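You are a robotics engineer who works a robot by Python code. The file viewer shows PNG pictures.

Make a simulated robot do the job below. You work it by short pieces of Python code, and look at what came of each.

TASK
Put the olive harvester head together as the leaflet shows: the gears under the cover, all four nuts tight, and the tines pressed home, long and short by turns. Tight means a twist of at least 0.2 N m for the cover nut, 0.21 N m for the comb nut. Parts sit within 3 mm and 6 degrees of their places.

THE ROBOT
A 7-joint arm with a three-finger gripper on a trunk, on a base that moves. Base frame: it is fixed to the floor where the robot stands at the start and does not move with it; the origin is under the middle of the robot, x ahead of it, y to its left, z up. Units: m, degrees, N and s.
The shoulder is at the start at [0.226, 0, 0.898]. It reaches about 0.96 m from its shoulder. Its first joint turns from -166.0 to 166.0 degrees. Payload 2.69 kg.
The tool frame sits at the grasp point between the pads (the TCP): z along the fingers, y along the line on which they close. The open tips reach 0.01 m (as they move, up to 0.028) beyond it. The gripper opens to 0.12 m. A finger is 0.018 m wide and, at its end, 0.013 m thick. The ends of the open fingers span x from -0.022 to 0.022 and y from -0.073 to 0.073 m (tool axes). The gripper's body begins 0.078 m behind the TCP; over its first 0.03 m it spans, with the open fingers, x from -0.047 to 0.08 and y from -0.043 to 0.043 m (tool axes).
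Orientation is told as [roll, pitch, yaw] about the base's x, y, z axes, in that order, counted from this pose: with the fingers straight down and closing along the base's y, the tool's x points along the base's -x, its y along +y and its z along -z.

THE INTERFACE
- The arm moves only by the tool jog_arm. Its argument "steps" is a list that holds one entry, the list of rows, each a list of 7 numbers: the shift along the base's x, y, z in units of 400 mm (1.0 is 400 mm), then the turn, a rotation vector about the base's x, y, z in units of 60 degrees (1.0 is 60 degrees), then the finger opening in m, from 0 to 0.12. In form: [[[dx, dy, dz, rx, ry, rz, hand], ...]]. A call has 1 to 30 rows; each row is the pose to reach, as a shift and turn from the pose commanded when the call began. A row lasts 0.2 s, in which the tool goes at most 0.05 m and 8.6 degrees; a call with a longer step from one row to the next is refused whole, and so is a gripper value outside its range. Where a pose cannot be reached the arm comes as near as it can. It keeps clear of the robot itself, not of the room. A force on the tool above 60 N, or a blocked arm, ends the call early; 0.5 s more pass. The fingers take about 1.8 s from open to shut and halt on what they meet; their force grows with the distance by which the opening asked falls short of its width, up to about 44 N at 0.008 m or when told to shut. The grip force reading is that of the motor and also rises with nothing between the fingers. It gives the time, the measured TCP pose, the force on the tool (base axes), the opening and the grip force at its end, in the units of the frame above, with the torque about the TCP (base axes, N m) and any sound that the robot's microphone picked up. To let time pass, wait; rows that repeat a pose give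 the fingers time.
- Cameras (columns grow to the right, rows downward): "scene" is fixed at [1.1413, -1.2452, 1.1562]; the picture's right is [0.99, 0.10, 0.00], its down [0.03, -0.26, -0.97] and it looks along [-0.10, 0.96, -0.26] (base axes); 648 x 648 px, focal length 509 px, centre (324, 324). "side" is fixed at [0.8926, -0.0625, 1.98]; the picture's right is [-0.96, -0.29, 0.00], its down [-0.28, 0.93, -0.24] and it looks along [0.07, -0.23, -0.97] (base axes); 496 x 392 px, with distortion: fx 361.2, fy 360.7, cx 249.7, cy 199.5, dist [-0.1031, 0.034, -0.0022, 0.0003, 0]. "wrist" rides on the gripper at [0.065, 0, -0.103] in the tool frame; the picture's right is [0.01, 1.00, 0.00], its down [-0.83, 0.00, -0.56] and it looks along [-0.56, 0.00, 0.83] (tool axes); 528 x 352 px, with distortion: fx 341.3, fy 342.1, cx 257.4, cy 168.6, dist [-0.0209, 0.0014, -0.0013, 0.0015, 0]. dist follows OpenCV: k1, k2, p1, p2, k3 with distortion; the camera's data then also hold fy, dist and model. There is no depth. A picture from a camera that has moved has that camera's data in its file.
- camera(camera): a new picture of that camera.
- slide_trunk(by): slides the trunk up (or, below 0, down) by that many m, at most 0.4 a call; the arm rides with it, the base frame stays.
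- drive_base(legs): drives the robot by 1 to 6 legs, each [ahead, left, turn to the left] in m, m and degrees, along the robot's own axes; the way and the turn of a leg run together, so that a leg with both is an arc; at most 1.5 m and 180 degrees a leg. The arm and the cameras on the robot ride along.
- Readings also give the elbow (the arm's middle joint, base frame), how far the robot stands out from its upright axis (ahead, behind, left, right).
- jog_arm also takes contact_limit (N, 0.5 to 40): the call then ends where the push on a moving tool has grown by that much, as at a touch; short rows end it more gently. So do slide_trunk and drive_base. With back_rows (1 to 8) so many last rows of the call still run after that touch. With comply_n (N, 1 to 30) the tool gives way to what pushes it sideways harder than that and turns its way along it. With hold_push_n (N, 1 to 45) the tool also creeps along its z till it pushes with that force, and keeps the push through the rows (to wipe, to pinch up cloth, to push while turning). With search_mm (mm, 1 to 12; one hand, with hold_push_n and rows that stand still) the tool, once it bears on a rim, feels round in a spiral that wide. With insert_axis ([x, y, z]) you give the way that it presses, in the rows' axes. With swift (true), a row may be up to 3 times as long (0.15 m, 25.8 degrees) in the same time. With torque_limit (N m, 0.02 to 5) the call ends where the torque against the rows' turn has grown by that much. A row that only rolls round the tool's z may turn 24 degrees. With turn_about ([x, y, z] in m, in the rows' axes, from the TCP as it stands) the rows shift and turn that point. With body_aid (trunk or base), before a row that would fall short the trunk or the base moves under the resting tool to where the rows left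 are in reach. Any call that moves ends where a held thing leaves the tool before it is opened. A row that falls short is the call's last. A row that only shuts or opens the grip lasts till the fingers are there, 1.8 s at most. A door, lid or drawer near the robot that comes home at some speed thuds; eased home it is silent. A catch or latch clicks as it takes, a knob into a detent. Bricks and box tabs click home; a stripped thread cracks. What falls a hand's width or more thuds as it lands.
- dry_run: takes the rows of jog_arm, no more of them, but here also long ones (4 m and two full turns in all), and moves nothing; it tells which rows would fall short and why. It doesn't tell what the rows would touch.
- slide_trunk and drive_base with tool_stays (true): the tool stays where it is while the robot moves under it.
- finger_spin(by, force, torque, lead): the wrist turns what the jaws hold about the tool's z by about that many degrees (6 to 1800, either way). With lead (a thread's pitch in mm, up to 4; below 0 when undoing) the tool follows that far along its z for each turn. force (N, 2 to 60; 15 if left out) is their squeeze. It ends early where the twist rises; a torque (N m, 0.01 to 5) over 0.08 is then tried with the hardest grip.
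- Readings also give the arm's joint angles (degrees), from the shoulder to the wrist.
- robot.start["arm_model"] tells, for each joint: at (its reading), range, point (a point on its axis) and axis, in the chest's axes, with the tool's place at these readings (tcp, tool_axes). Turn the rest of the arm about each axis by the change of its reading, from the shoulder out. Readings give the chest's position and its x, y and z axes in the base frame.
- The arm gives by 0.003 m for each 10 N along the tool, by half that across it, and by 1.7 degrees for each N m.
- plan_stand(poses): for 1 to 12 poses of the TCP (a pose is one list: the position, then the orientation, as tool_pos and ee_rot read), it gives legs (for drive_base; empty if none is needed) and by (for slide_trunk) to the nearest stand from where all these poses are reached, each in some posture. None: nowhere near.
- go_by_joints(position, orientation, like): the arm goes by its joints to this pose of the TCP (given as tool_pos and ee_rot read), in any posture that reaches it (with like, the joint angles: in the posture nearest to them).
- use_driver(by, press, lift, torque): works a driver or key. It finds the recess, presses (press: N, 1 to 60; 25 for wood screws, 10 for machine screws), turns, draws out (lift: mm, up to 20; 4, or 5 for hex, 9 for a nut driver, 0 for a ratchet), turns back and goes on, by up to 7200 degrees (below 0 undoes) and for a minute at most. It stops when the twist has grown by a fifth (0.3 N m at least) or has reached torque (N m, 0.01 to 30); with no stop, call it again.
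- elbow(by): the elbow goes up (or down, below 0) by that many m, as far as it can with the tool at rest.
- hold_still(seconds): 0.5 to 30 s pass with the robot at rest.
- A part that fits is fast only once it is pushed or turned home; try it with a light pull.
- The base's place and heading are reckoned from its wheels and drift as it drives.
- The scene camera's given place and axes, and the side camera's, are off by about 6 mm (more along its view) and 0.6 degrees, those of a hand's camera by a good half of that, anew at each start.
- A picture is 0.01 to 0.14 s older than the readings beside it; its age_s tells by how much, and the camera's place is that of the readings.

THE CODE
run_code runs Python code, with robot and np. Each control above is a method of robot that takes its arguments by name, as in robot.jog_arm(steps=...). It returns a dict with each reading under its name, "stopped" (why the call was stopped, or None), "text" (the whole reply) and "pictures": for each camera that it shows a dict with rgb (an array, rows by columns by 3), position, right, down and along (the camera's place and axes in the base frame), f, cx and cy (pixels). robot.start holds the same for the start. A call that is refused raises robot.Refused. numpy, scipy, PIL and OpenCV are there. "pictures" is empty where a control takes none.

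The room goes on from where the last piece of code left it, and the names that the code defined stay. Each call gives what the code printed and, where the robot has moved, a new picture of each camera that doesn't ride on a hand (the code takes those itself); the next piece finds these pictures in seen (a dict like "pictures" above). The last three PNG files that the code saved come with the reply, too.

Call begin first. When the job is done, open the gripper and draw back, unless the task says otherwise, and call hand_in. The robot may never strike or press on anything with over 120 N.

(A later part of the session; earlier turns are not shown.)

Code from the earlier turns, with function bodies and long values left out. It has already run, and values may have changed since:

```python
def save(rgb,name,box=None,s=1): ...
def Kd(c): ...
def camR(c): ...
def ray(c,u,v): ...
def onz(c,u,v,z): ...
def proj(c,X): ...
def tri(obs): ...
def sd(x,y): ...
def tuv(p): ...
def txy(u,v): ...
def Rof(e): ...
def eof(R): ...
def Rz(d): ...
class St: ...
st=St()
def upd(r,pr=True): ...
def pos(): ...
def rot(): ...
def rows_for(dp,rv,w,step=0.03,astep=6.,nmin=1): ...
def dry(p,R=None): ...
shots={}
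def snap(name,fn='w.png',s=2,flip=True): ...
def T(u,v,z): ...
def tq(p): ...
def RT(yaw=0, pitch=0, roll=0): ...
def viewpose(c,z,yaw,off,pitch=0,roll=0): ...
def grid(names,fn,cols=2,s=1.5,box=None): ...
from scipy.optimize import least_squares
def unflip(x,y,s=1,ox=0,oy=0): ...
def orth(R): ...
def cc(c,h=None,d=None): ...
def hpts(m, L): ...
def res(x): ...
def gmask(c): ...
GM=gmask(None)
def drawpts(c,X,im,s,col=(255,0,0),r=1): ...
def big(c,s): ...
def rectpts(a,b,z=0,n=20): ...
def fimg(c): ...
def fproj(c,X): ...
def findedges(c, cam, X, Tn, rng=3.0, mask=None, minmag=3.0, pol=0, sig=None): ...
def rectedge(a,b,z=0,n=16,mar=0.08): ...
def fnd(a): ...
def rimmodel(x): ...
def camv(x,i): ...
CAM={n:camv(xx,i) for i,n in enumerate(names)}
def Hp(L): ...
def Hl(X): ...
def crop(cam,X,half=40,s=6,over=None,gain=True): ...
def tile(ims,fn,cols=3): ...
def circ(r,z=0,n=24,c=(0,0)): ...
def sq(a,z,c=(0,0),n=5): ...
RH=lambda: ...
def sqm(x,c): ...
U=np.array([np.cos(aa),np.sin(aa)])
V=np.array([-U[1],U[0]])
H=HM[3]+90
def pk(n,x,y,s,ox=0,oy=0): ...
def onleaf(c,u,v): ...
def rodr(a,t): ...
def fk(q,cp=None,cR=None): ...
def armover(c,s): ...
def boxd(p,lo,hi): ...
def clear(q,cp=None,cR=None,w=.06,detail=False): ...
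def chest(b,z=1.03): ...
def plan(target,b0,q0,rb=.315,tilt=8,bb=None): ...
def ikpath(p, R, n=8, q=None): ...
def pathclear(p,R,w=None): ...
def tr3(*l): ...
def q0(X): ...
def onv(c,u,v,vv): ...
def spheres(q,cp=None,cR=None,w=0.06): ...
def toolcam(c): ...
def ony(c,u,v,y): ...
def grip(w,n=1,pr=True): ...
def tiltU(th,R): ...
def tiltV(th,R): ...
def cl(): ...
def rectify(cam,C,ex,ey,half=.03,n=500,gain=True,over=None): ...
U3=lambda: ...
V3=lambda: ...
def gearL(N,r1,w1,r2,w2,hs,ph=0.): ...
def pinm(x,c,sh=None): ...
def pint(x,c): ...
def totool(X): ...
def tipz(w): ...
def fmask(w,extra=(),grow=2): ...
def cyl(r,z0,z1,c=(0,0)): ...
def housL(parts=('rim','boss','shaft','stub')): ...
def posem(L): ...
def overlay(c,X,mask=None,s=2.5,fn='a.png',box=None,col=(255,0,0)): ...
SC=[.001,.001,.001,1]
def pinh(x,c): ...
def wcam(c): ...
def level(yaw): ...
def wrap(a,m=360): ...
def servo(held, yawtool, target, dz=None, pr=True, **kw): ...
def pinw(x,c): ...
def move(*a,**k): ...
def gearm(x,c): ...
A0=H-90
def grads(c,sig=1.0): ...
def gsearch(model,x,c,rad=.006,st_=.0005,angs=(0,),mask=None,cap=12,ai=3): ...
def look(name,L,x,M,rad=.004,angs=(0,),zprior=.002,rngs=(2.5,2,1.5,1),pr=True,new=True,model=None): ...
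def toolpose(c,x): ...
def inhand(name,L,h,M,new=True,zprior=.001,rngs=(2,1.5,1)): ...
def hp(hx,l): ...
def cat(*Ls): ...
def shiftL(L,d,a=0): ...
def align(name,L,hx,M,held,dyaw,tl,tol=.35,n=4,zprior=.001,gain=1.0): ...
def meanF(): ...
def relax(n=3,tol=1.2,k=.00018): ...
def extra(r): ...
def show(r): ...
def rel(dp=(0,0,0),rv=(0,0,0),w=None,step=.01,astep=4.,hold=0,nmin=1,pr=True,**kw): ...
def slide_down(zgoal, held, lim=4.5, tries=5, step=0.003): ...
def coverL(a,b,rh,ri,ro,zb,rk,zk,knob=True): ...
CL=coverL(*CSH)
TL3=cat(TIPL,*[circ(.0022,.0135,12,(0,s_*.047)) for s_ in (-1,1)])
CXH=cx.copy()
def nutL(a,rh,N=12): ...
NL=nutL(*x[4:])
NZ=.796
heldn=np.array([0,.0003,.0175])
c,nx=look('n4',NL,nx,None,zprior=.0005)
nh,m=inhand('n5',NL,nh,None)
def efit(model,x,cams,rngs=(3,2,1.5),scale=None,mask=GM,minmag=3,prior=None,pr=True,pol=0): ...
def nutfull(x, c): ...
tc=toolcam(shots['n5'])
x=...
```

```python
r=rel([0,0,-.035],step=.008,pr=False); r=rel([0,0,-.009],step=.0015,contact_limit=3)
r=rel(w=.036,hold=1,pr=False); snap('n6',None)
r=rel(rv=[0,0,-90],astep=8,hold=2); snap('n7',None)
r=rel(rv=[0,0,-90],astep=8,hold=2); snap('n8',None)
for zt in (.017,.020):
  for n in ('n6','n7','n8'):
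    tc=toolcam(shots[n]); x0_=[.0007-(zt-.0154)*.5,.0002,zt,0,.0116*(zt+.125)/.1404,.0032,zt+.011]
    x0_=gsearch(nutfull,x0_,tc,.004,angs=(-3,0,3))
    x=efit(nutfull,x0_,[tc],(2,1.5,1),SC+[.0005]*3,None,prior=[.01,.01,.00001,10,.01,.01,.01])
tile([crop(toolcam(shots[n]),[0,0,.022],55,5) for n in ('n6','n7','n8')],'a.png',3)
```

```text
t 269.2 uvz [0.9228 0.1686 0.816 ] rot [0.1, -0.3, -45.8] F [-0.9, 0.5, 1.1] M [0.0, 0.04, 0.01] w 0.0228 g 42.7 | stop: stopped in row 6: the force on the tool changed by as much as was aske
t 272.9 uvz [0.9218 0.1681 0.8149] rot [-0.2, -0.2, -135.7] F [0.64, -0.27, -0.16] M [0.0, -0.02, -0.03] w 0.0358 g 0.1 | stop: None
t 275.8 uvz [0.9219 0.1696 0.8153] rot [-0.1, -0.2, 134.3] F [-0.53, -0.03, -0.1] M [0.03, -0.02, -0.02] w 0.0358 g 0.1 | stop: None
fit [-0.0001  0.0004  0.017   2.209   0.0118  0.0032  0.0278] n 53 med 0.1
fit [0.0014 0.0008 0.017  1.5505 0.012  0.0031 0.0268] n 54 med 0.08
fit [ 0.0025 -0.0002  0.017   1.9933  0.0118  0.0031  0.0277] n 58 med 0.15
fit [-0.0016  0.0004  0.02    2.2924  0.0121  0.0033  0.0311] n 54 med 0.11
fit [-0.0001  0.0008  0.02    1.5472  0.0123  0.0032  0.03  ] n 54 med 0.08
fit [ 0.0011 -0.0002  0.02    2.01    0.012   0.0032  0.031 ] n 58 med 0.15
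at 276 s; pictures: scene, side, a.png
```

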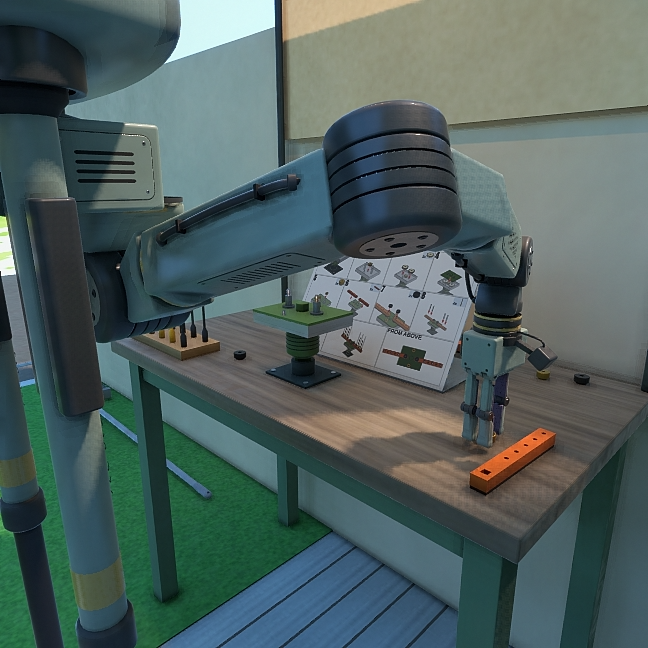

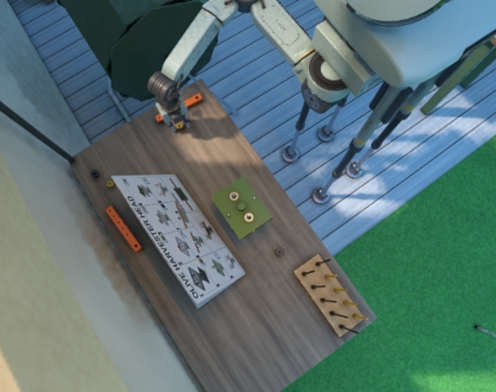

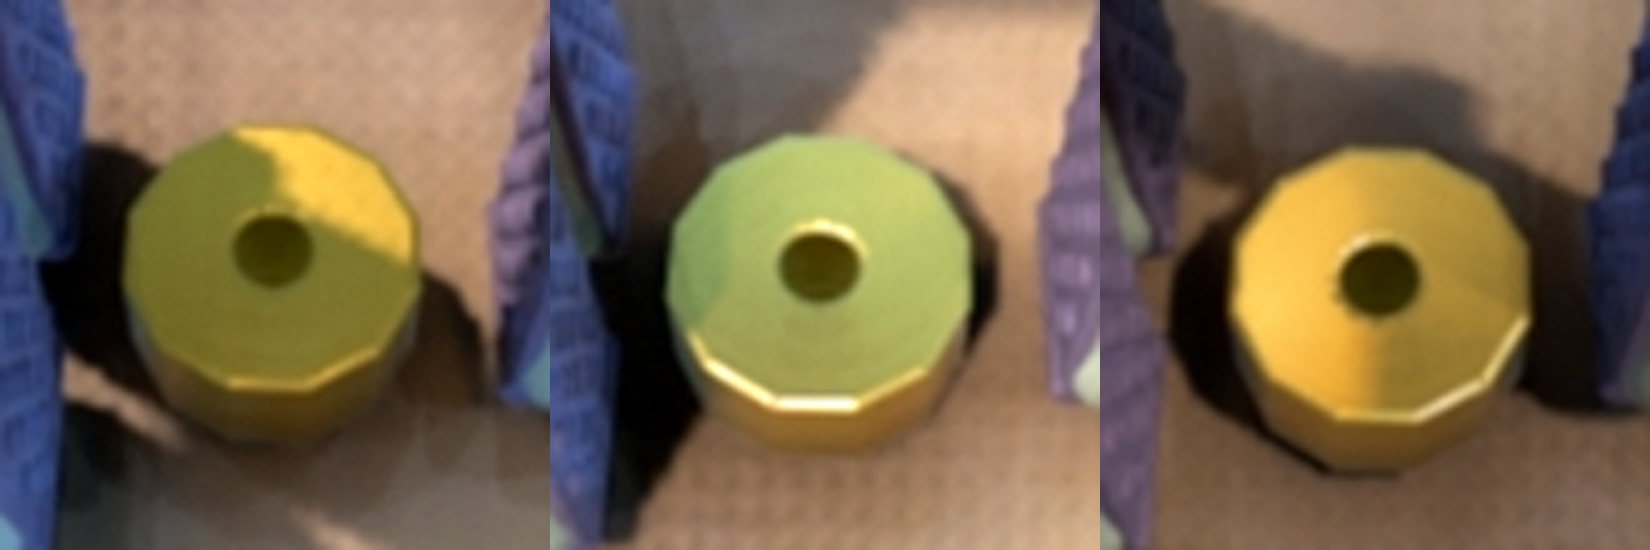

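```python
NL=nutL(.012,.0032)
r=rel([0,0,-.0005],rv=[0,0,88.5],astep=8,hold=2)
def nutin(name,z,new=True,L=None,x0=(0,0),zp=.00001):
    L=NL if L is None else L
    tc=toolcam(snap(name,None) if new else shots[name]); m=lambda x,c:(x[:3]+L[0]@Rz(x[3]).T,L[1]@Rz(x[3]).T)
    x=gsearch(m,[x0[0],x0[1],z,0],tc,.004,angs=range(-15,15,3)); x=efit(m,x,[tc],(2,1.5,1),SC,None,prior=[.01,.01,zp,10]); return x,crop(tc,x[:3],45,6,over=m(x,0)[0])
x,im1=nutin('n9',.019)
r=rel(w=.029,pr=False); r=rel(w=.014,hold=2)
r=rel([0,0,.04],step=.01)
nh,im2=nutin('n10',.019); tile([im1,im2],'a.png',2)
```

```text
t 278.7 uvz [0.9219 0.1685 0.814 ] rot [-0.1, -0.2, -136.9] F [0.39, 0.08, 0.12] M [-0.04, -0.04, -0.01] w 0.0358 g 0.1 | stop: None
fit [0.0006 0.0014 0.019  0.2746] n 50 med 0.29
t 280.7 uvz [0.9219 0.1685 0.814 ] rot [-0.1, -0.2, -136.9] F [-0.21, -0.01, -0.04] M [-0.01, -0.01, -0.02] w 0.0228 g 43.2 | stop: None
t 282.0 uvz [0.9235 0.1668 0.8565] rot [-0.1, -0.2, -136.9] F [0.3, 0.3, -1.6] M [0.04, 0.01, -0.01] w 0.0228 g 42.7 | stop: None
fit [ 0.0003  0.0006  0.019  -4.8319] n 44 med 0.28
at 282 s; pictures: scene, side, a.png
```

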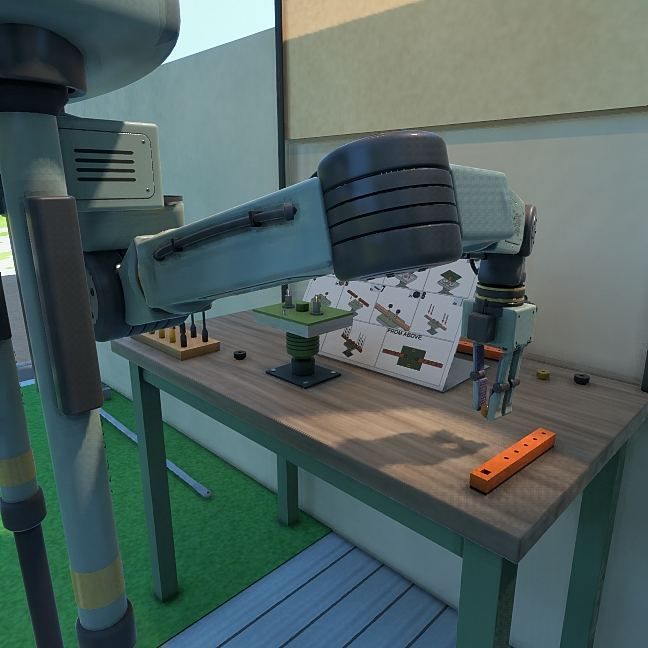

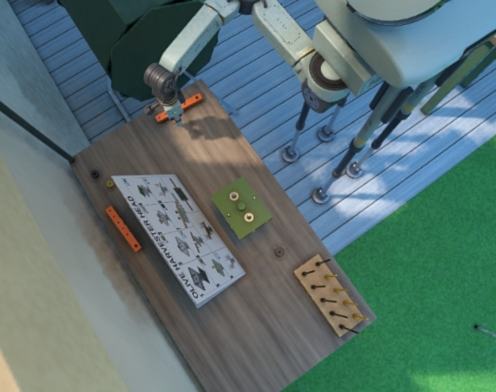

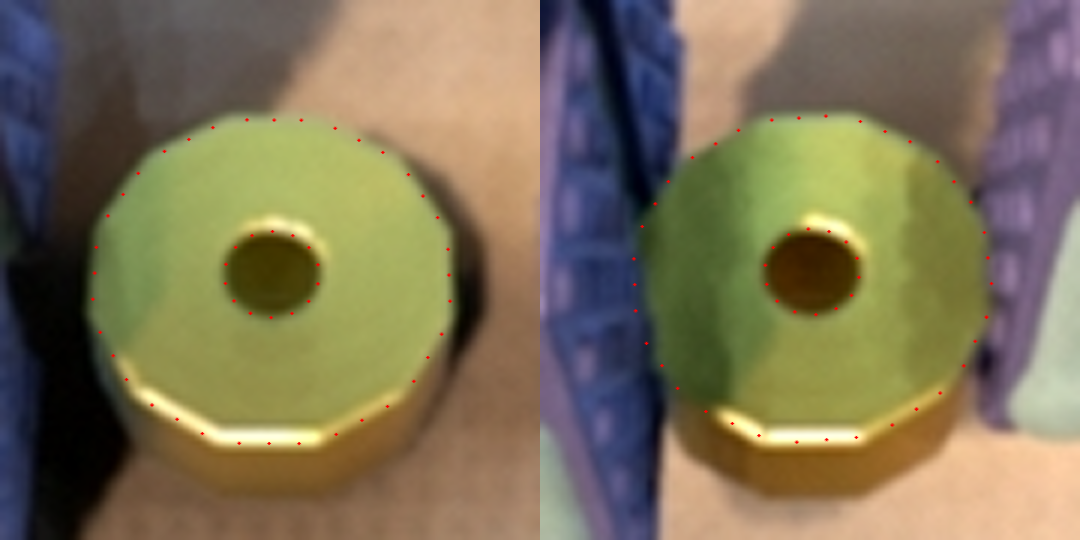

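```python
heldn=np.array([.0003,.0004,.031])
r=move(T(.88,.16,1.02),RT(-120),step=.03,astep=8,pr=False)
r=servo(heldn,A0+0,hp(CXH,[0,.0465,.0095+.05]),step=.03,astep=8,hold=2); cl()
MN=fmask(.023,[cyl(.013,.018,.032)])
c,cx=look('s0',CL,CXH,MN); print(tq(cx),cx[3]-A0)
tile([crop(c,hp(cx,[0,.047,.008]),25,12,over=posem(circ(.0022,.0095,12,(0,.0465)))(cx,c)[0])],'b.png',1)
overlay(c,posem(CL)(cx,c)[0],MN)
```

```text
shift mm (u,v,z) [-351.59   51.2   -12.93] turn [ 0.22  0.03 30.47]
t 287.4 uvz [0.525  0.2155 1.0035] rot [0.3, 0.3, -40.0] F [-0.19, 0.46, -0.09] M [0.01, 0.0, 0.0] w 0.0228 g 43.3 | stop: None
  q [39.7, 113.9, -77.2, 102.2, -63.9, 96.1, -23.8] elb [0.8404 0.0443 1.183 ] tcp [0.525  0.2155 1.0035] {}
fit [  0.9899  -0.2964   0.9128 -39.9771] n 78 med 0.22
[0.5243 0.1654 0.9128] 0.15240906748538663
at 287 s; pictures: scene, side, b.png, a.png
```

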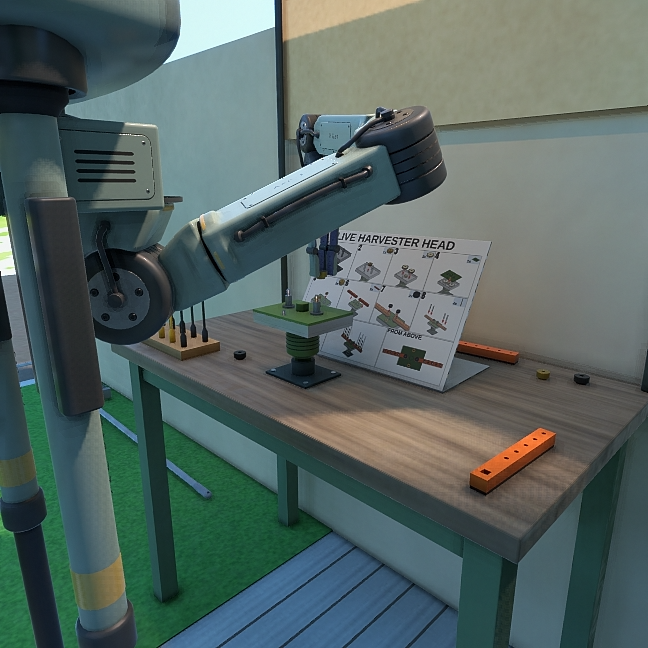

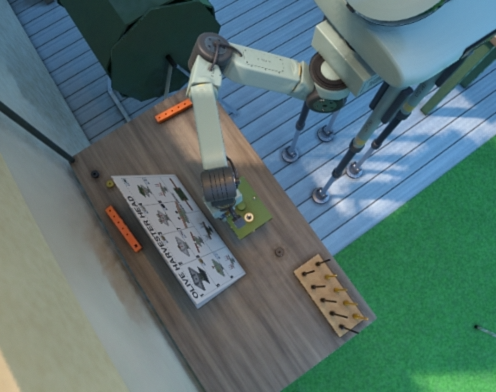

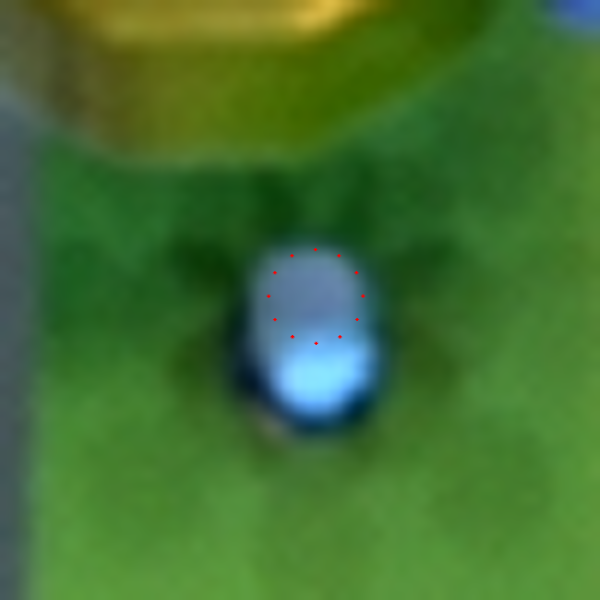

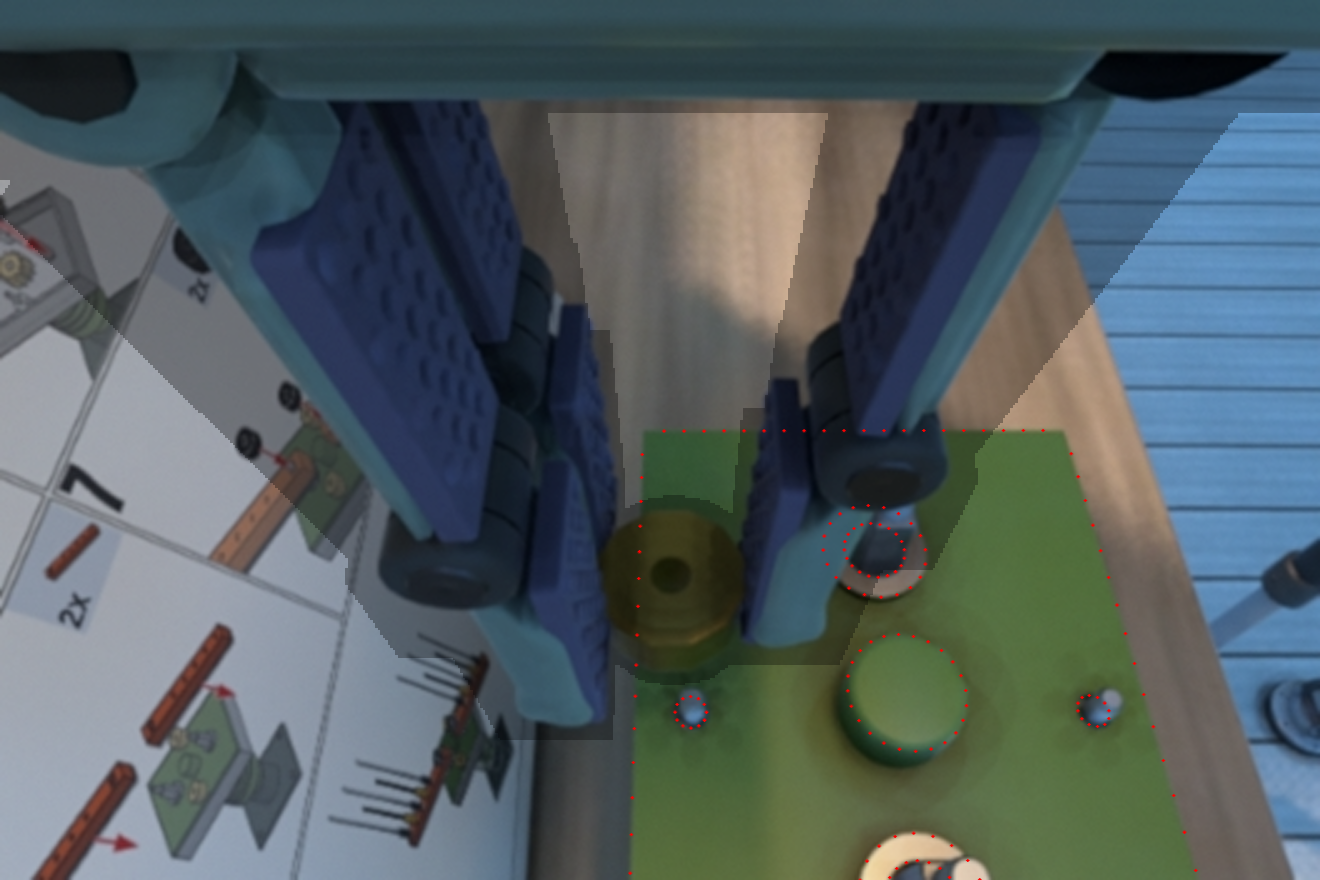

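```python
STB=[0,.0468,.0095]
r=servo(heldn,A0+40,hp(cx,STB)+[0,0,.004],step=.01,astep=8,hold=2)
c,cx=align('s1',CL,cx,MN,heldn,40,STB,tol=.45,n=4,gain=.8)
zs=pos()[2]
r=rel([0,0,-.012],step=.001,contact_limit=2.5)
c,cx=look('s2',CL,cx,MN); e=(hp(cx,STB)-(c['tp']+c['tR']@heldn))*1000; print('stud top - nut bottom',np.r_[e[:2]@U,e[:2]@V,e[2]])
overlay(c,posem(CL)(cx,c)[0])
```

```text
shift mm (u,v,z) [ -0.32  -3.41 -46.23] turn [-0.39 -0.18 39.87]
t 289.0 uvz [0.5271 0.2092 0.959 ] rot [-0.1, 0.2, 0.1] F [0.12, 0.02, -0.68] M [0.0, -0.01, 0.01] w 0.0228 g 42.9 | stop: None
err mm (u,v,z) [-1.5   2.89 -5.03] yaw -0.01 tilt [-0.1  0.2] obj [0.5252 0.1653 0.9135] 0.22
err mm (u,v,z) [ 0.18 -0.06 -4.47] yaw 0.04 tilt [-0.1  0.2] obj [0.525  0.1657 0.9144] 0.17
t 292.0 uvz [0.5248 0.2117 0.952 ] rot [0.0, 0.2, -0.1] F [0.6, 1.3, 0.2] M [0.01, -0.05, 0.02] w 0.0224 g 43.1 | stop: stopped in row 9: the force on the tool changed by as much as was aske
fit [  0.9894  -0.2963   0.9138 -39.936 ] n 70 med 0.19
stud top - nut bottom [-0.5117  0.2638  2.2549]
at 292 s; pictures: scene, side, a.png
```

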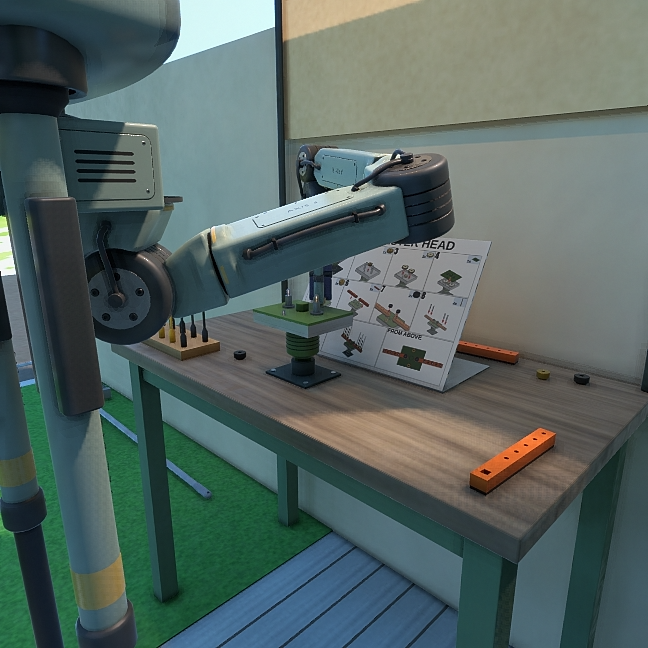

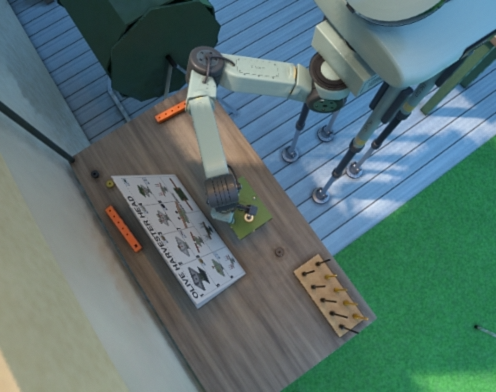

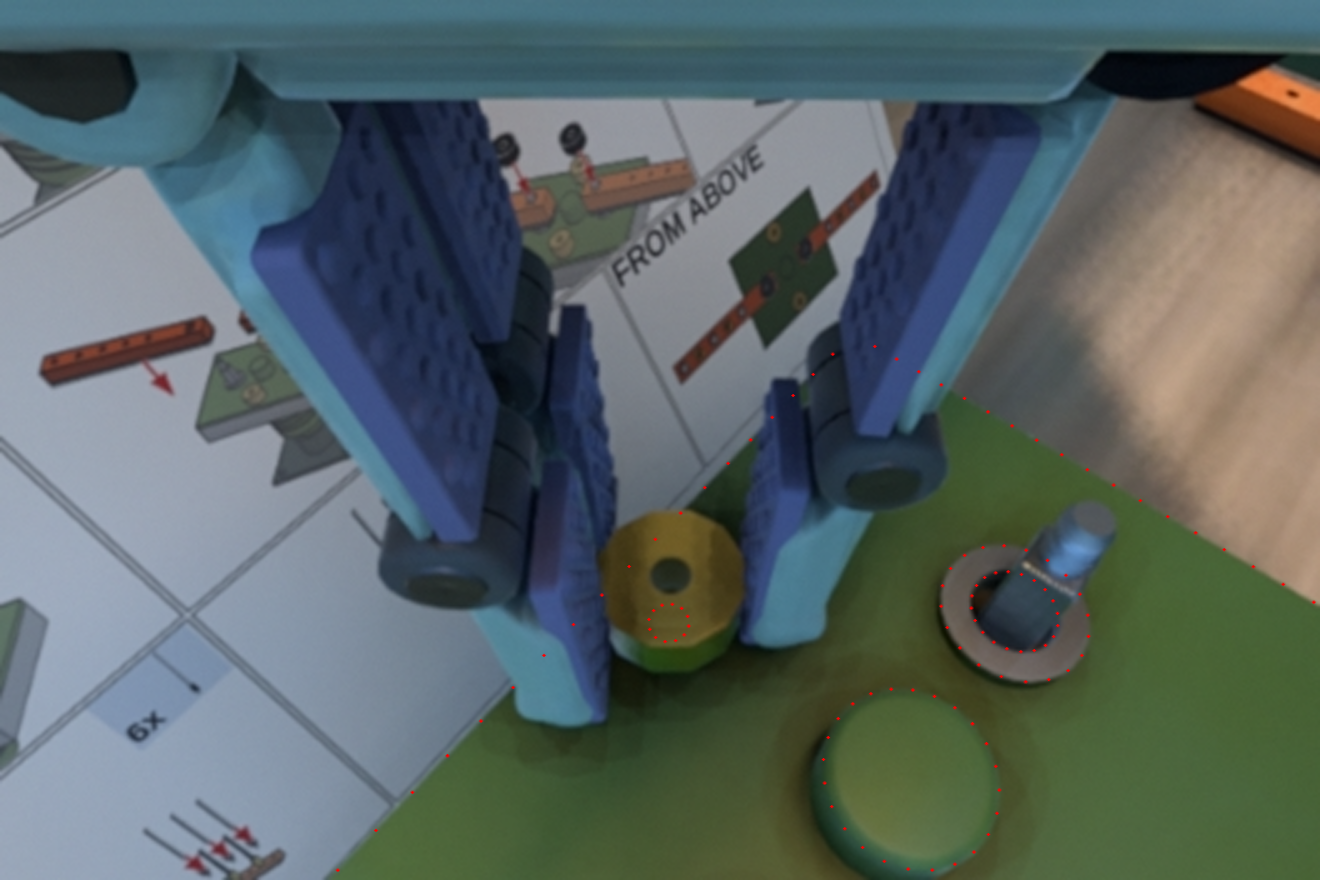

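```python
def nutgap(name='tmp',tl=STB,M=None,L=None):
    global cx
    c,cx=look(name,CL if L is None else L,cx,MN if M is None else M,pr=False); e=(hp(cx,tl)-(c['tp']+c['tR']@heldn))*1000; print('  stud top - nut bottom (u,v,z)',np.r_[e[:2]@U,e[:2]@V,e[2]].round(2),'yaw',round(eof(c['tR'])[2]-H,1)); return e
r=rel(np.r_[-U*.0003+V*.0002,-.0008],hold=2)
r=rel(rv=[0,0,-130],astep=8,hold_push_n=4,torque_limit=.15)
e=nutgap('s3')
r=rel([0,0,.0025],step=.0005,contact_limit=3)
e=nutgap('s4'); save(shots['s4']['rgb'][::-1,::-1],'a.png',None,2.5)
```

```text
t 292.7 uvz [0.5248 0.2117 0.952 ] rot [-0.1, 0.2, -0.1] F [0.07, 0.3, 2.71] M [-0.02, -0.05, -0.03] w 0.0224 g 42.6 | stop: None
t 296.5 uvz [0.5232 0.2113 0.9516] rot [-0.4, 0.1, -129.8] F [-4.6, 3.2, 5.3] M [-0.05, 0.0, 0.01] w 0.0224 g 43.1 | stop: None
  stud top - nut bottom (u,v,z) [-0.26  0.21  3.11] yaw -179.7
t 298.1 uvz [0.5232 0.2113 0.9516] rot [-0.4, 0.0, -129.9] F [-3.2, 0.3, -0.6] M [0.01, 0.06, 0.01] w 0.0224 g 43.3 | stop: stopped in row 5: the force on the tool changed by as much as was aske
  stud top - nut bottom (u,v,z) [-0.27  1.66  3.29] yaw -179.8
at 298 s; pictures: scene, side, a.png
```

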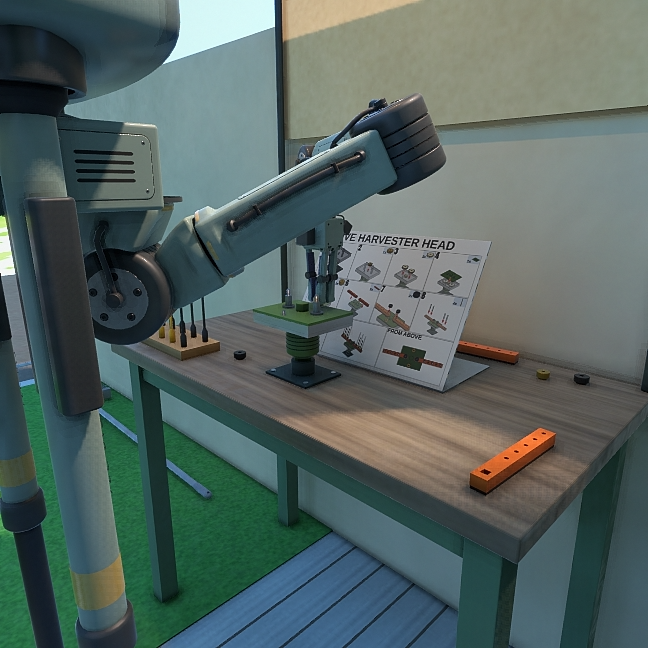

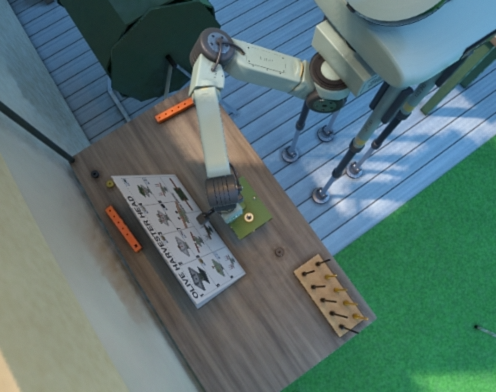

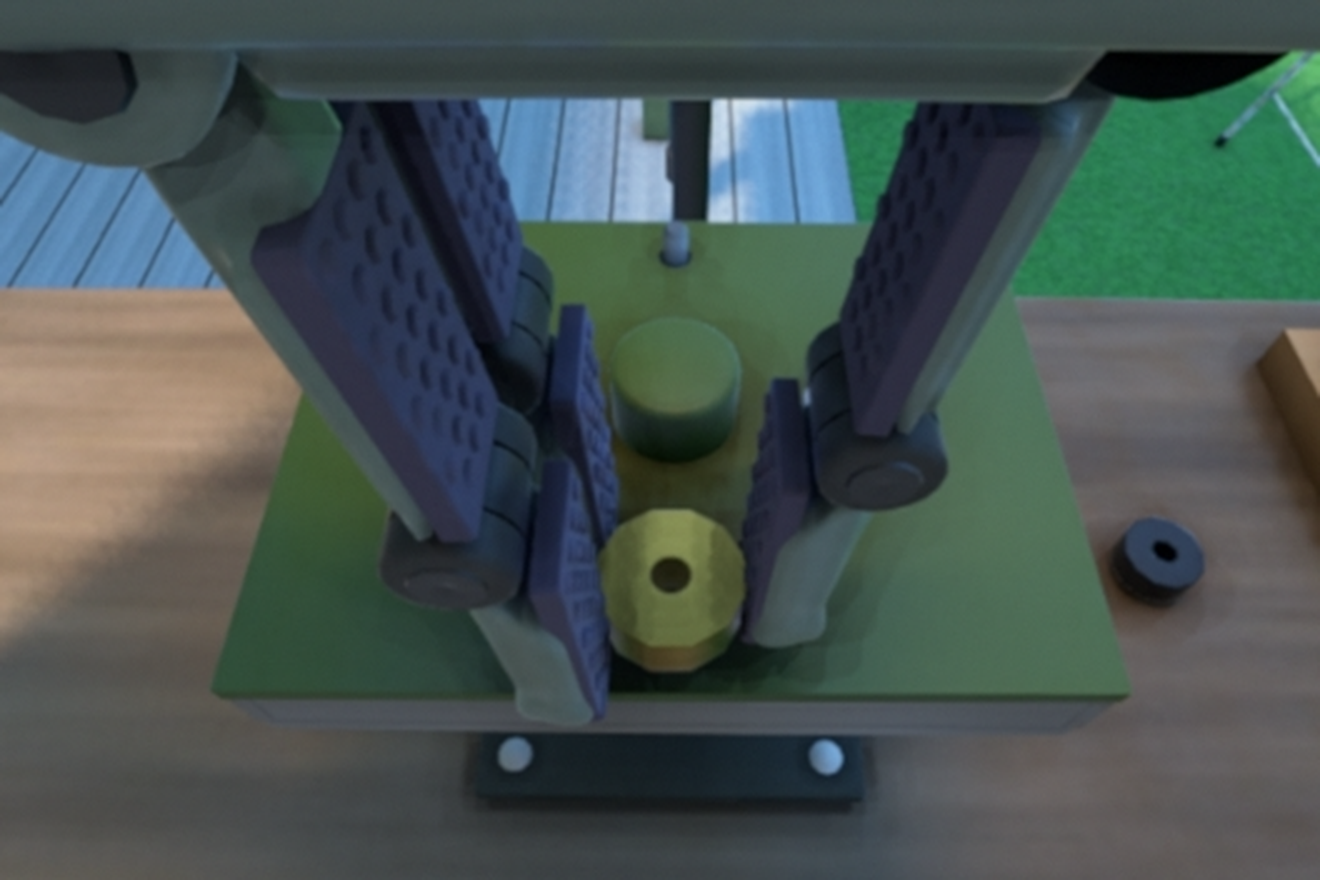

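```python
relax()
r=rel([0,0,.0015],step=.0005,hold=2)
r=rel([0,0,-.0015],step=.0005,hold=2)
r=rel(w=.032,hold=1,pr=False)
r=rel(rv=[0,0,120],astep=20,hold=2)
x,im1=nutin('s5',.019)
e=nutgap('s5',M=fmask(.032,[cyl(.013,.018,.032)]))
r=upd(robot.finger_spin(by=360,lead=1.0,force=15)); extra(r); print(r['joint angles']); st.w=r['width']
x,im2=nutin('s6',.019)
e=nutgap('s6',M=fmask(.032,[cyl(.013,.018,.032)])); tile([im1,im2],'a.png',2)
```

```text
F [-2.65  0.49  0.31]
t 302.7 uvz [0.5231 0.2114 0.9516] rot [-0.4, 0.0, -129.8] F [0.3, -0.64, -4.35] M [-0.02, -0.02, -0.01] w 0.0224 g 42.3 | stop: None
t 303.8 uvz [0.5231 0.2114 0.9516] rot [-0.4, 0.0, -129.8] F [-0.51, -0.73, -3.15] M [-0.04, -0.02, -0.04] w 0.0224 g 42.3 | stop: None
t 306.3 uvz [0.5225 0.2109 0.9507] rot [-0.1, -0.1, -9.8] F [0.3, 0.06, 0.01] M [-0.02, 0.01, 0.01] w 0.0324 g 0.0 | stop: None
fit [-0.0024 -0.0002  0.019   1.2436] n 48 med 0.22
  stud top - nut bottom (u,v,z) [2.16 1.42 3.34] yaw -59.7
t 324.4 uvz [0.5233 0.2131 0.9491] rot [0.0, 0.0, 169.7] F [0.29, -0.13, 0.12] M [0.01, 0.0, -0.01] w 0.0341 g 0.0 | stop: None
   >> ['fingers rolled: 360.0', 'strokes: 3']
[40.7, 123.8, -91.2, 106.9, -57.6, 79.7, 122.6]
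fit [-0.0002  0.0002  0.019  -0.4661] n 50 med 0.32
  stud top - nut bottom (u,v,z) [ 0.49 -1.16  3.9 ] yaw 119.8
at 324 s; pictures: scene, side, a.png
```

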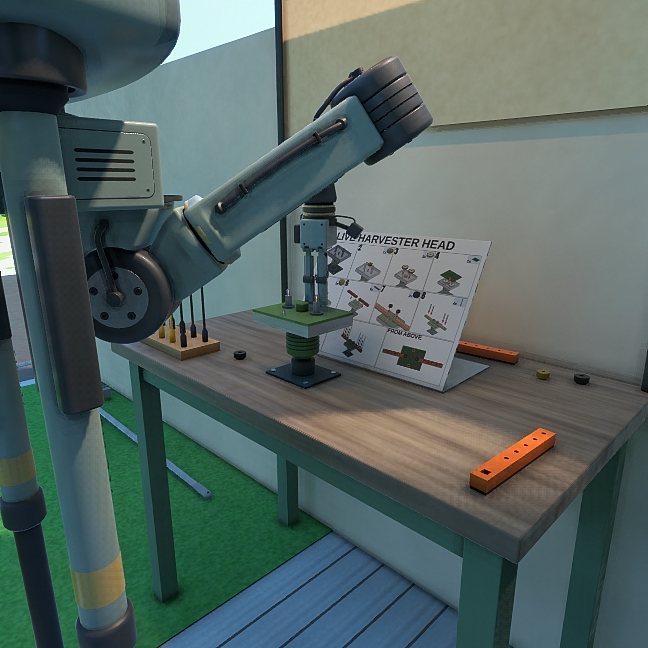

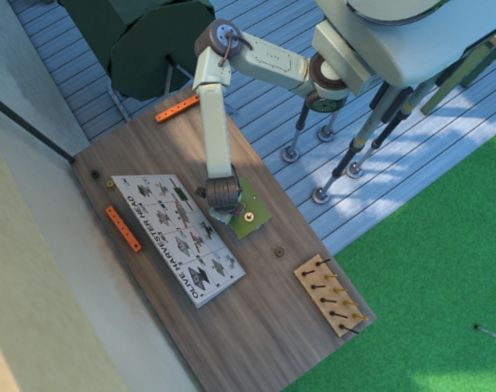

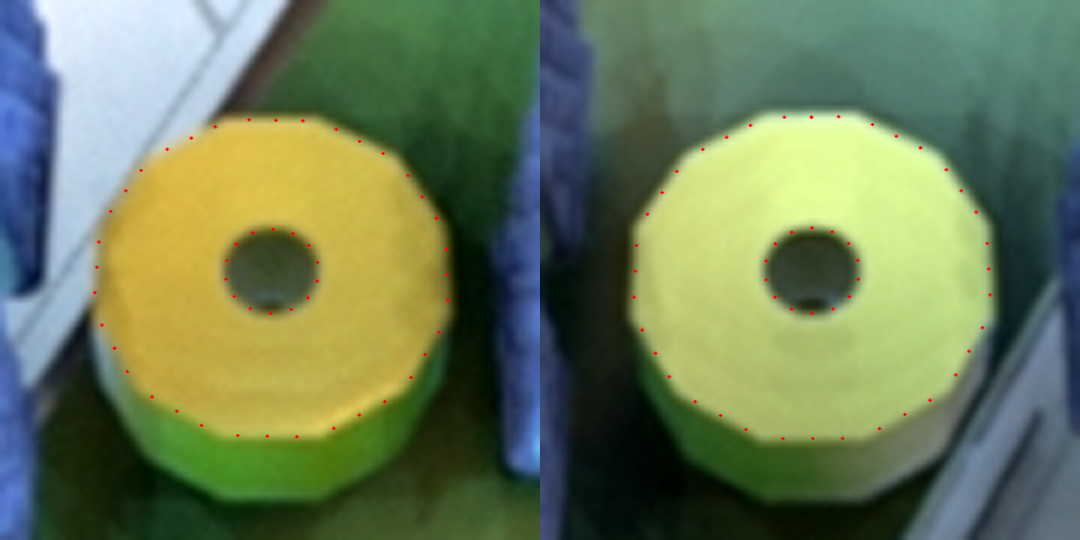

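```python
def nutheight(name,tl,new=True,L=None,hgt=.012,zg=None,M=None,CLm=None):
    # nut top above the cover's top, from where its hole lies on the stud's axis
    global cx
    c,cx=look(name,CL if CLm is None else CLm,cx,fmask(st.r['width'],[cyl(.015,.016,.034)]) if M is None else M,pr=False,new=new)
    x,im=nutin(name,.019,new=False,L=L); P_=c['tp']+c['tR']@x[:3]; o=c['position']; w=P_-o; a=hp(cx,tl)
    t=((a-o)[:2]@w[:2])/(w[:2]@w[:2]); X=o+t*w; tl_=c['tR'].T@(np.r_[a[:2],X[2]]-c['tp'])
    print('  nut bottom over cover mm',round((X[2]-hgt-cx[2])*1000,2),'side miss',round(np.linalg.norm((X-a)[:2])*1000,2),'nut in tool',(tl_*1000).round(2)); return tl_,im
def turn_to(yaw_rel_now_minus,**k): return rel(rv=[0,0,yaw_rel_now_minus],astep=20,hold=2,**k)
t,im1=nutheight('s6',STB,new=False)
turn_to(210)
t,im2=nutheight('s7',STB)
r=rel(rot()@(t-[0,.0003,.0185]),hold=2)
t,im2=nutheight('s7',STB)
r=upd(robot.finger_spin(by=1080,lead=1.0,force=15)); extra(r); print(r['joint angles']); st.w=r['width']
t,im3=nutheight('s8',STB); tile([im1,im2,im3],'a.png',3)
```

```text
fit [-0.0002  0.0002  0.019  -0.402 ] n 50 med 0.33
  nut bottom over cover mm 6.24 side miss 1.49 nut in tool [ 0.14  1.66 18.37]
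t 327.2 uvz [0.5245 0.2137 0.9494] rot [0.3, 0.3, 19.9] F [-0.08, 0.25, -0.15] M [0.0, 0.05, 0.0] w 0.0341 g 0.1 | stop: None
fit [-0.     -0.0016  0.019  -0.3486] n 47 med 0.33
  nut bottom over cover mm 6.68 side miss 1.25 nut in tool [ 0.93 -2.85 17.07]
t 327.9 uvz [0.5252 0.2106 0.9516] rot [0.2, 0.3, 19.8] F [-0.15, -0.13, 0.07] M [0.02, -0.01, 0.0] w 0.0341 g 0.0 | stop: None
fit [-0.0001  0.0013  0.019  -0.8218] n 49 med 0.14
  nut bottom over cover mm 6.96 side miss 1.29 nut in tool [-0.18  0.01 19.04]
t 398.8 uvz [0.5262 0.2128 0.9498] rot [-0.9, 0.5, -157.0] F [-0.16, 0.48, 0.18] M [-0.01, 0.02, -0.02] w 0.0341 g 0.1 | stop: it turns too hard, or the strokes slip, at about 0.34 N m
   >> ['fingers rolled: 1017.0', 'strokes: 9', 'stopped: it turns too hard, or the strokes slip, at about 0.34 N m']
[41.3, 116.7, -85.9, 107.8, -63.9, 84.9, 93.0]
fit [-0.0006 -0.      0.019  -2.707 ] n 50 med 0.18
  nut bottom over cover mm 1.59 side miss 1.21 nut in tool [-1.82  1.18 21.5 ]
at 399 s; pictures: scene, side, a.png
```

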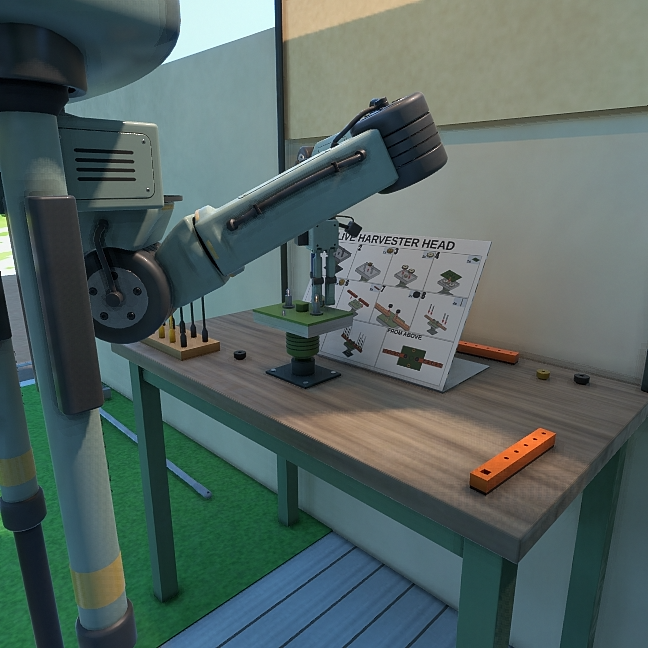

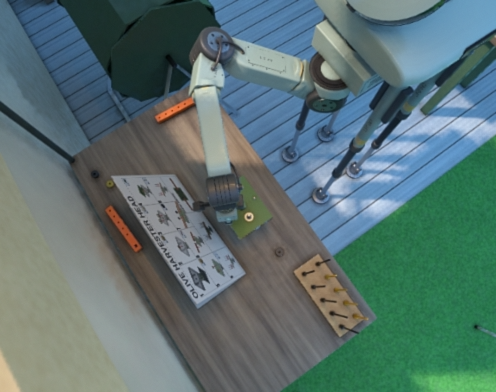

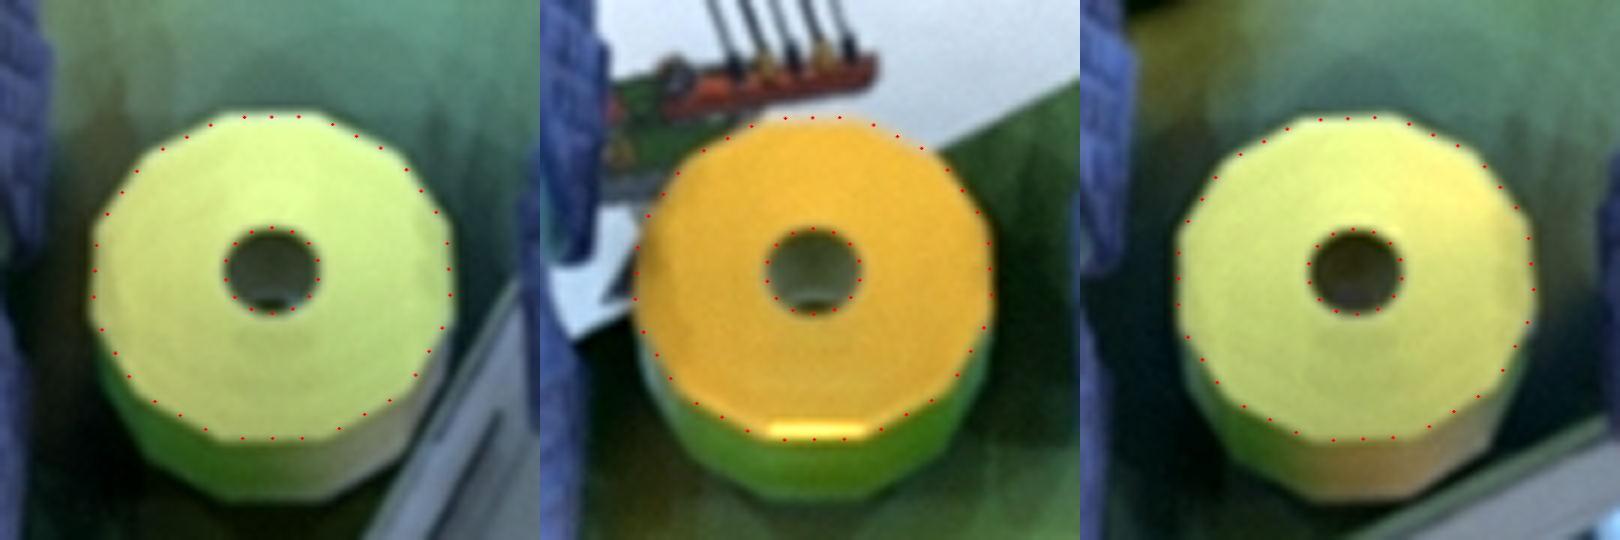

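```python
r=rel([0,0,.055],step=.012,pr=False)
r=rel(w=.10,pr=False); M0=fmask(.10)
def camrel(c,x):
    # camera expressed in the frame of the fitted object x
    Q=Rz(x[3]).T; o=dict(c); o['position']=Q@(c['position']-x[:3])
    for k in ('right','down','along'): o[k]=Q@c[k]
    return o
def survey(tag,centre,yaws,z,off=.045,L=None,w=.10):
    global cx
    out=[]
    for i,yw in enumerate(yaws):
        p,R=viewpose(centre,z,yw,off); move(p,R,w=w,astep=8,hold=2,pr=False)
        c,cx=look('%s%d'%(tag,i),CL if L is None else L,cx,fmask(w),.005,pr=False); out.append(camrel(c,cx))
    return out
cams=survey('v',(.525,.19),(-200,-130,-40),.995)
M0=fmask(.10)
x=efit(posem(NL),[0,.047,.015,0],cams,(5,4,3,2,1.5),[.001,.001,.001,3],M0); print('nut top',x)
y=efit(posem(TL3),[0,0,-.004,0],cams,(3,2,1.5),SC,M0); print('housing in cover frame',y)
tile([crop(c,[0,.047,.008],40,6.5,over=posem(cat(NL,circ(.0124,-x[2])))(x,c)[0]) for c in cams],'a.png',3)
```

```text
fit [-0.0008  0.0479  0.0149  5.9265] n 149 med 0.17
nut top [-0.0008  0.0479  0.0149  5.9265]
fit [-0.001   0.0008 -0.0042 -0.0994] n 167 med 0.34
housing in cover frame [-0.001   0.0008 -0.0042 -0.0994]
at 408 s; pictures: scene, side, a.png
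```

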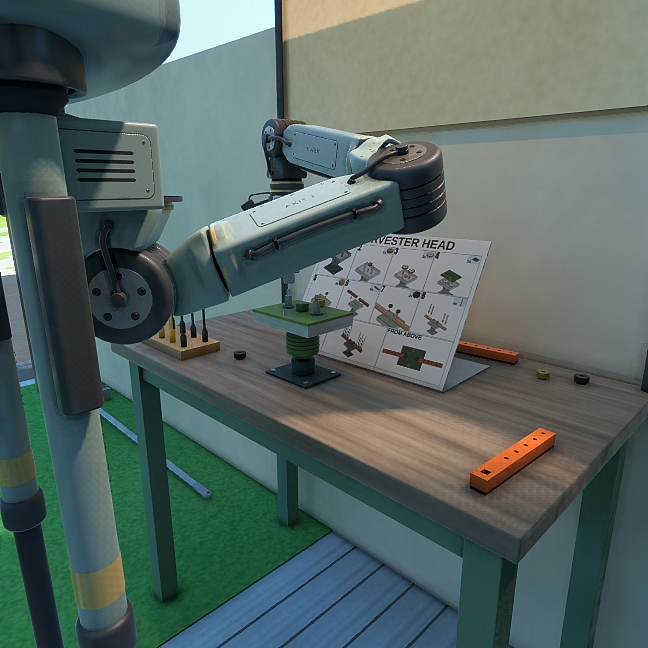

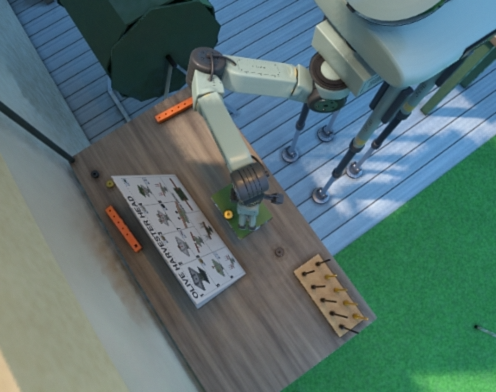

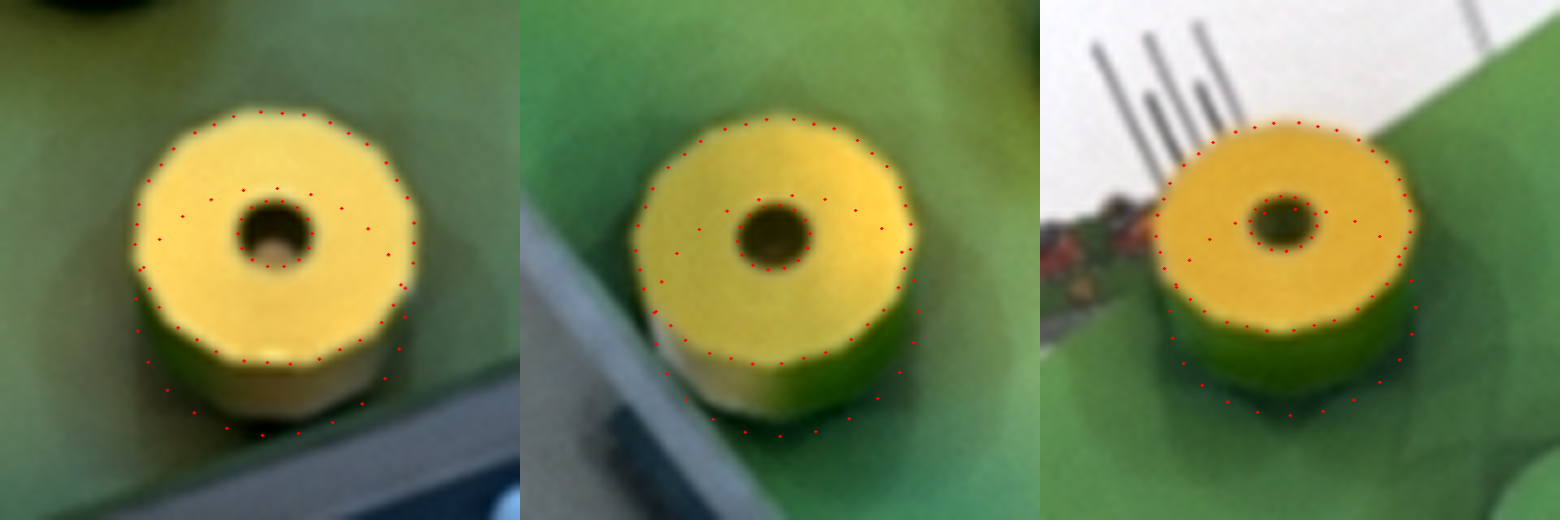

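```python
heldk=np.array([0,.0001,.032])
r=servo(heldk,A0,cx[:3]+[0,0,.04],w=.036,step=.012,astep=8,hold=2)
r=servo(heldk,A0,cx[:3]+[0,0,.016],step=.006,hold=2)
c,cx=align('u0',CL,cx,fmask(.036),heldk,0,[0,0,0],tol=.7,n=2)
r=rel([0,0,cx[2]-(pos()[2]-heldk[2])],step=.003,contact_limit=3)
r=rel(w=.029,pr=False); r=rel(w=.021,hold=2)
def covoff(name):
    global cx
    c,cx=look(name,CL,cx,fmask(st.r['width']),pr=False); y=efit(posem(TL3),[-.0005,.0005,-.0041,0],[camrel(c,cx)],(4,3,2,1.5),SC,None,prior=[.01,.01,.0001,3],pr=False); print('  housing in cover frame',(y[:3]*1000).round(2),y[3].round(2)); return y
y=covoff('u1')
for i in range(3):
    if np.linalg.norm(y[:2])<.0004: break
    r=rel(np.r_[U*y[0]+V*y[1],0],hold=2); y=covoff('u1')
save(shots['u1']['rgb'][::-1,::-1],'a.png',None,2.5)
```

```text
shift mm (u,v,z) [29.11  7.55 -8.38] turn [ -0.53   0.04 -49.73]
t 409.4 uvz [0.525  0.1647 0.9845] rot [-0.5, 0.3, -40.2] F [-0.03, -0.18, -0.15] M [0.01, -0.02, 0.01] w 0.0361 g 0.1 | stop: None
  shift mm (u,v,z) [  0.97  -1.13 -22.98] turn [ 0.19 -0.55  0.07]
t 410.7 uvz [0.5249 0.1644 0.9611] rot [-0.1, -0.1, -40.1] F [-0.3, -0.34, -0.22] M [0.0, 0.0, -0.01] w 0.0361 g 0.0 | stop: None
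err mm (u,v,z) [  0.71  -0.17 -16.18] yaw 0.03 tilt [-0.1 -0.1] obj [0.5257 0.1642 0.9129] 0.06
err mm (u,v,z) [ -0.66   0.36 -16.78] yaw 0.04 tilt [ 0.2 -0.4] obj [0.5256 0.1647 0.9142] -0.03
err mm (u,v,z) [  0.16  -0.08 -16.56] yaw 0.02 tilt [-0.2 -0.1] obj [0.5266 0.1639 0.9144] -0.05
t 413.8 uvz [0.5258 0.1632 0.9455] rot [-0.2, 0.0, -40.2] F [0.2, -0.2, -0.4] M [-0.01, -0.01, 0.0] w 0.0361 g 0.3 | stop: None
t 416.0 uvz [0.5258 0.1635 0.9454] rot [-0.2, -0.1, -40.3] F [0.02, 0.23, -0.17] M [-0.17, 0.14, 0.02] w 0.0253 g 17.0 | stop: None
  housing in cover frame [-0.83  0.76 -4.1 ] -0.28
t 416.9 uvz [0.5258 0.1635 0.9454] rot [-0.2, -0.1, -40.3] F [-0.07, -0.59, -0.15] M [-0.02, 0.0, -0.04] w 0.0253 g 16.7 | stop: None
  housing in cover frame [-0.83  0.75 -4.11] -0.25
t 417.6 uvz [0.5257 0.1635 0.9454] rot [-0.1, -0.5, -40.2] F [2.28, -6.03, 0.05] M [-0.09, -0.08, 0.03] w 0.0253 g 16.7 | stop: None
  housing in cover frame [-0.89  0.76 -4.1 ] -0.28
t 418.3 uvz [0.5256 0.1636 0.9454] rot [-0.2, -0.5, -40.2] F [0.11, -6.52, 0.2] M [0.01, -0.17, -0.03] w 0.0253 g 16.9 | stop: None
  housing in cover frame [-0.92  0.84 -4.1 ] -0.26
at 418 s; pictures: scene, side, a.png
```

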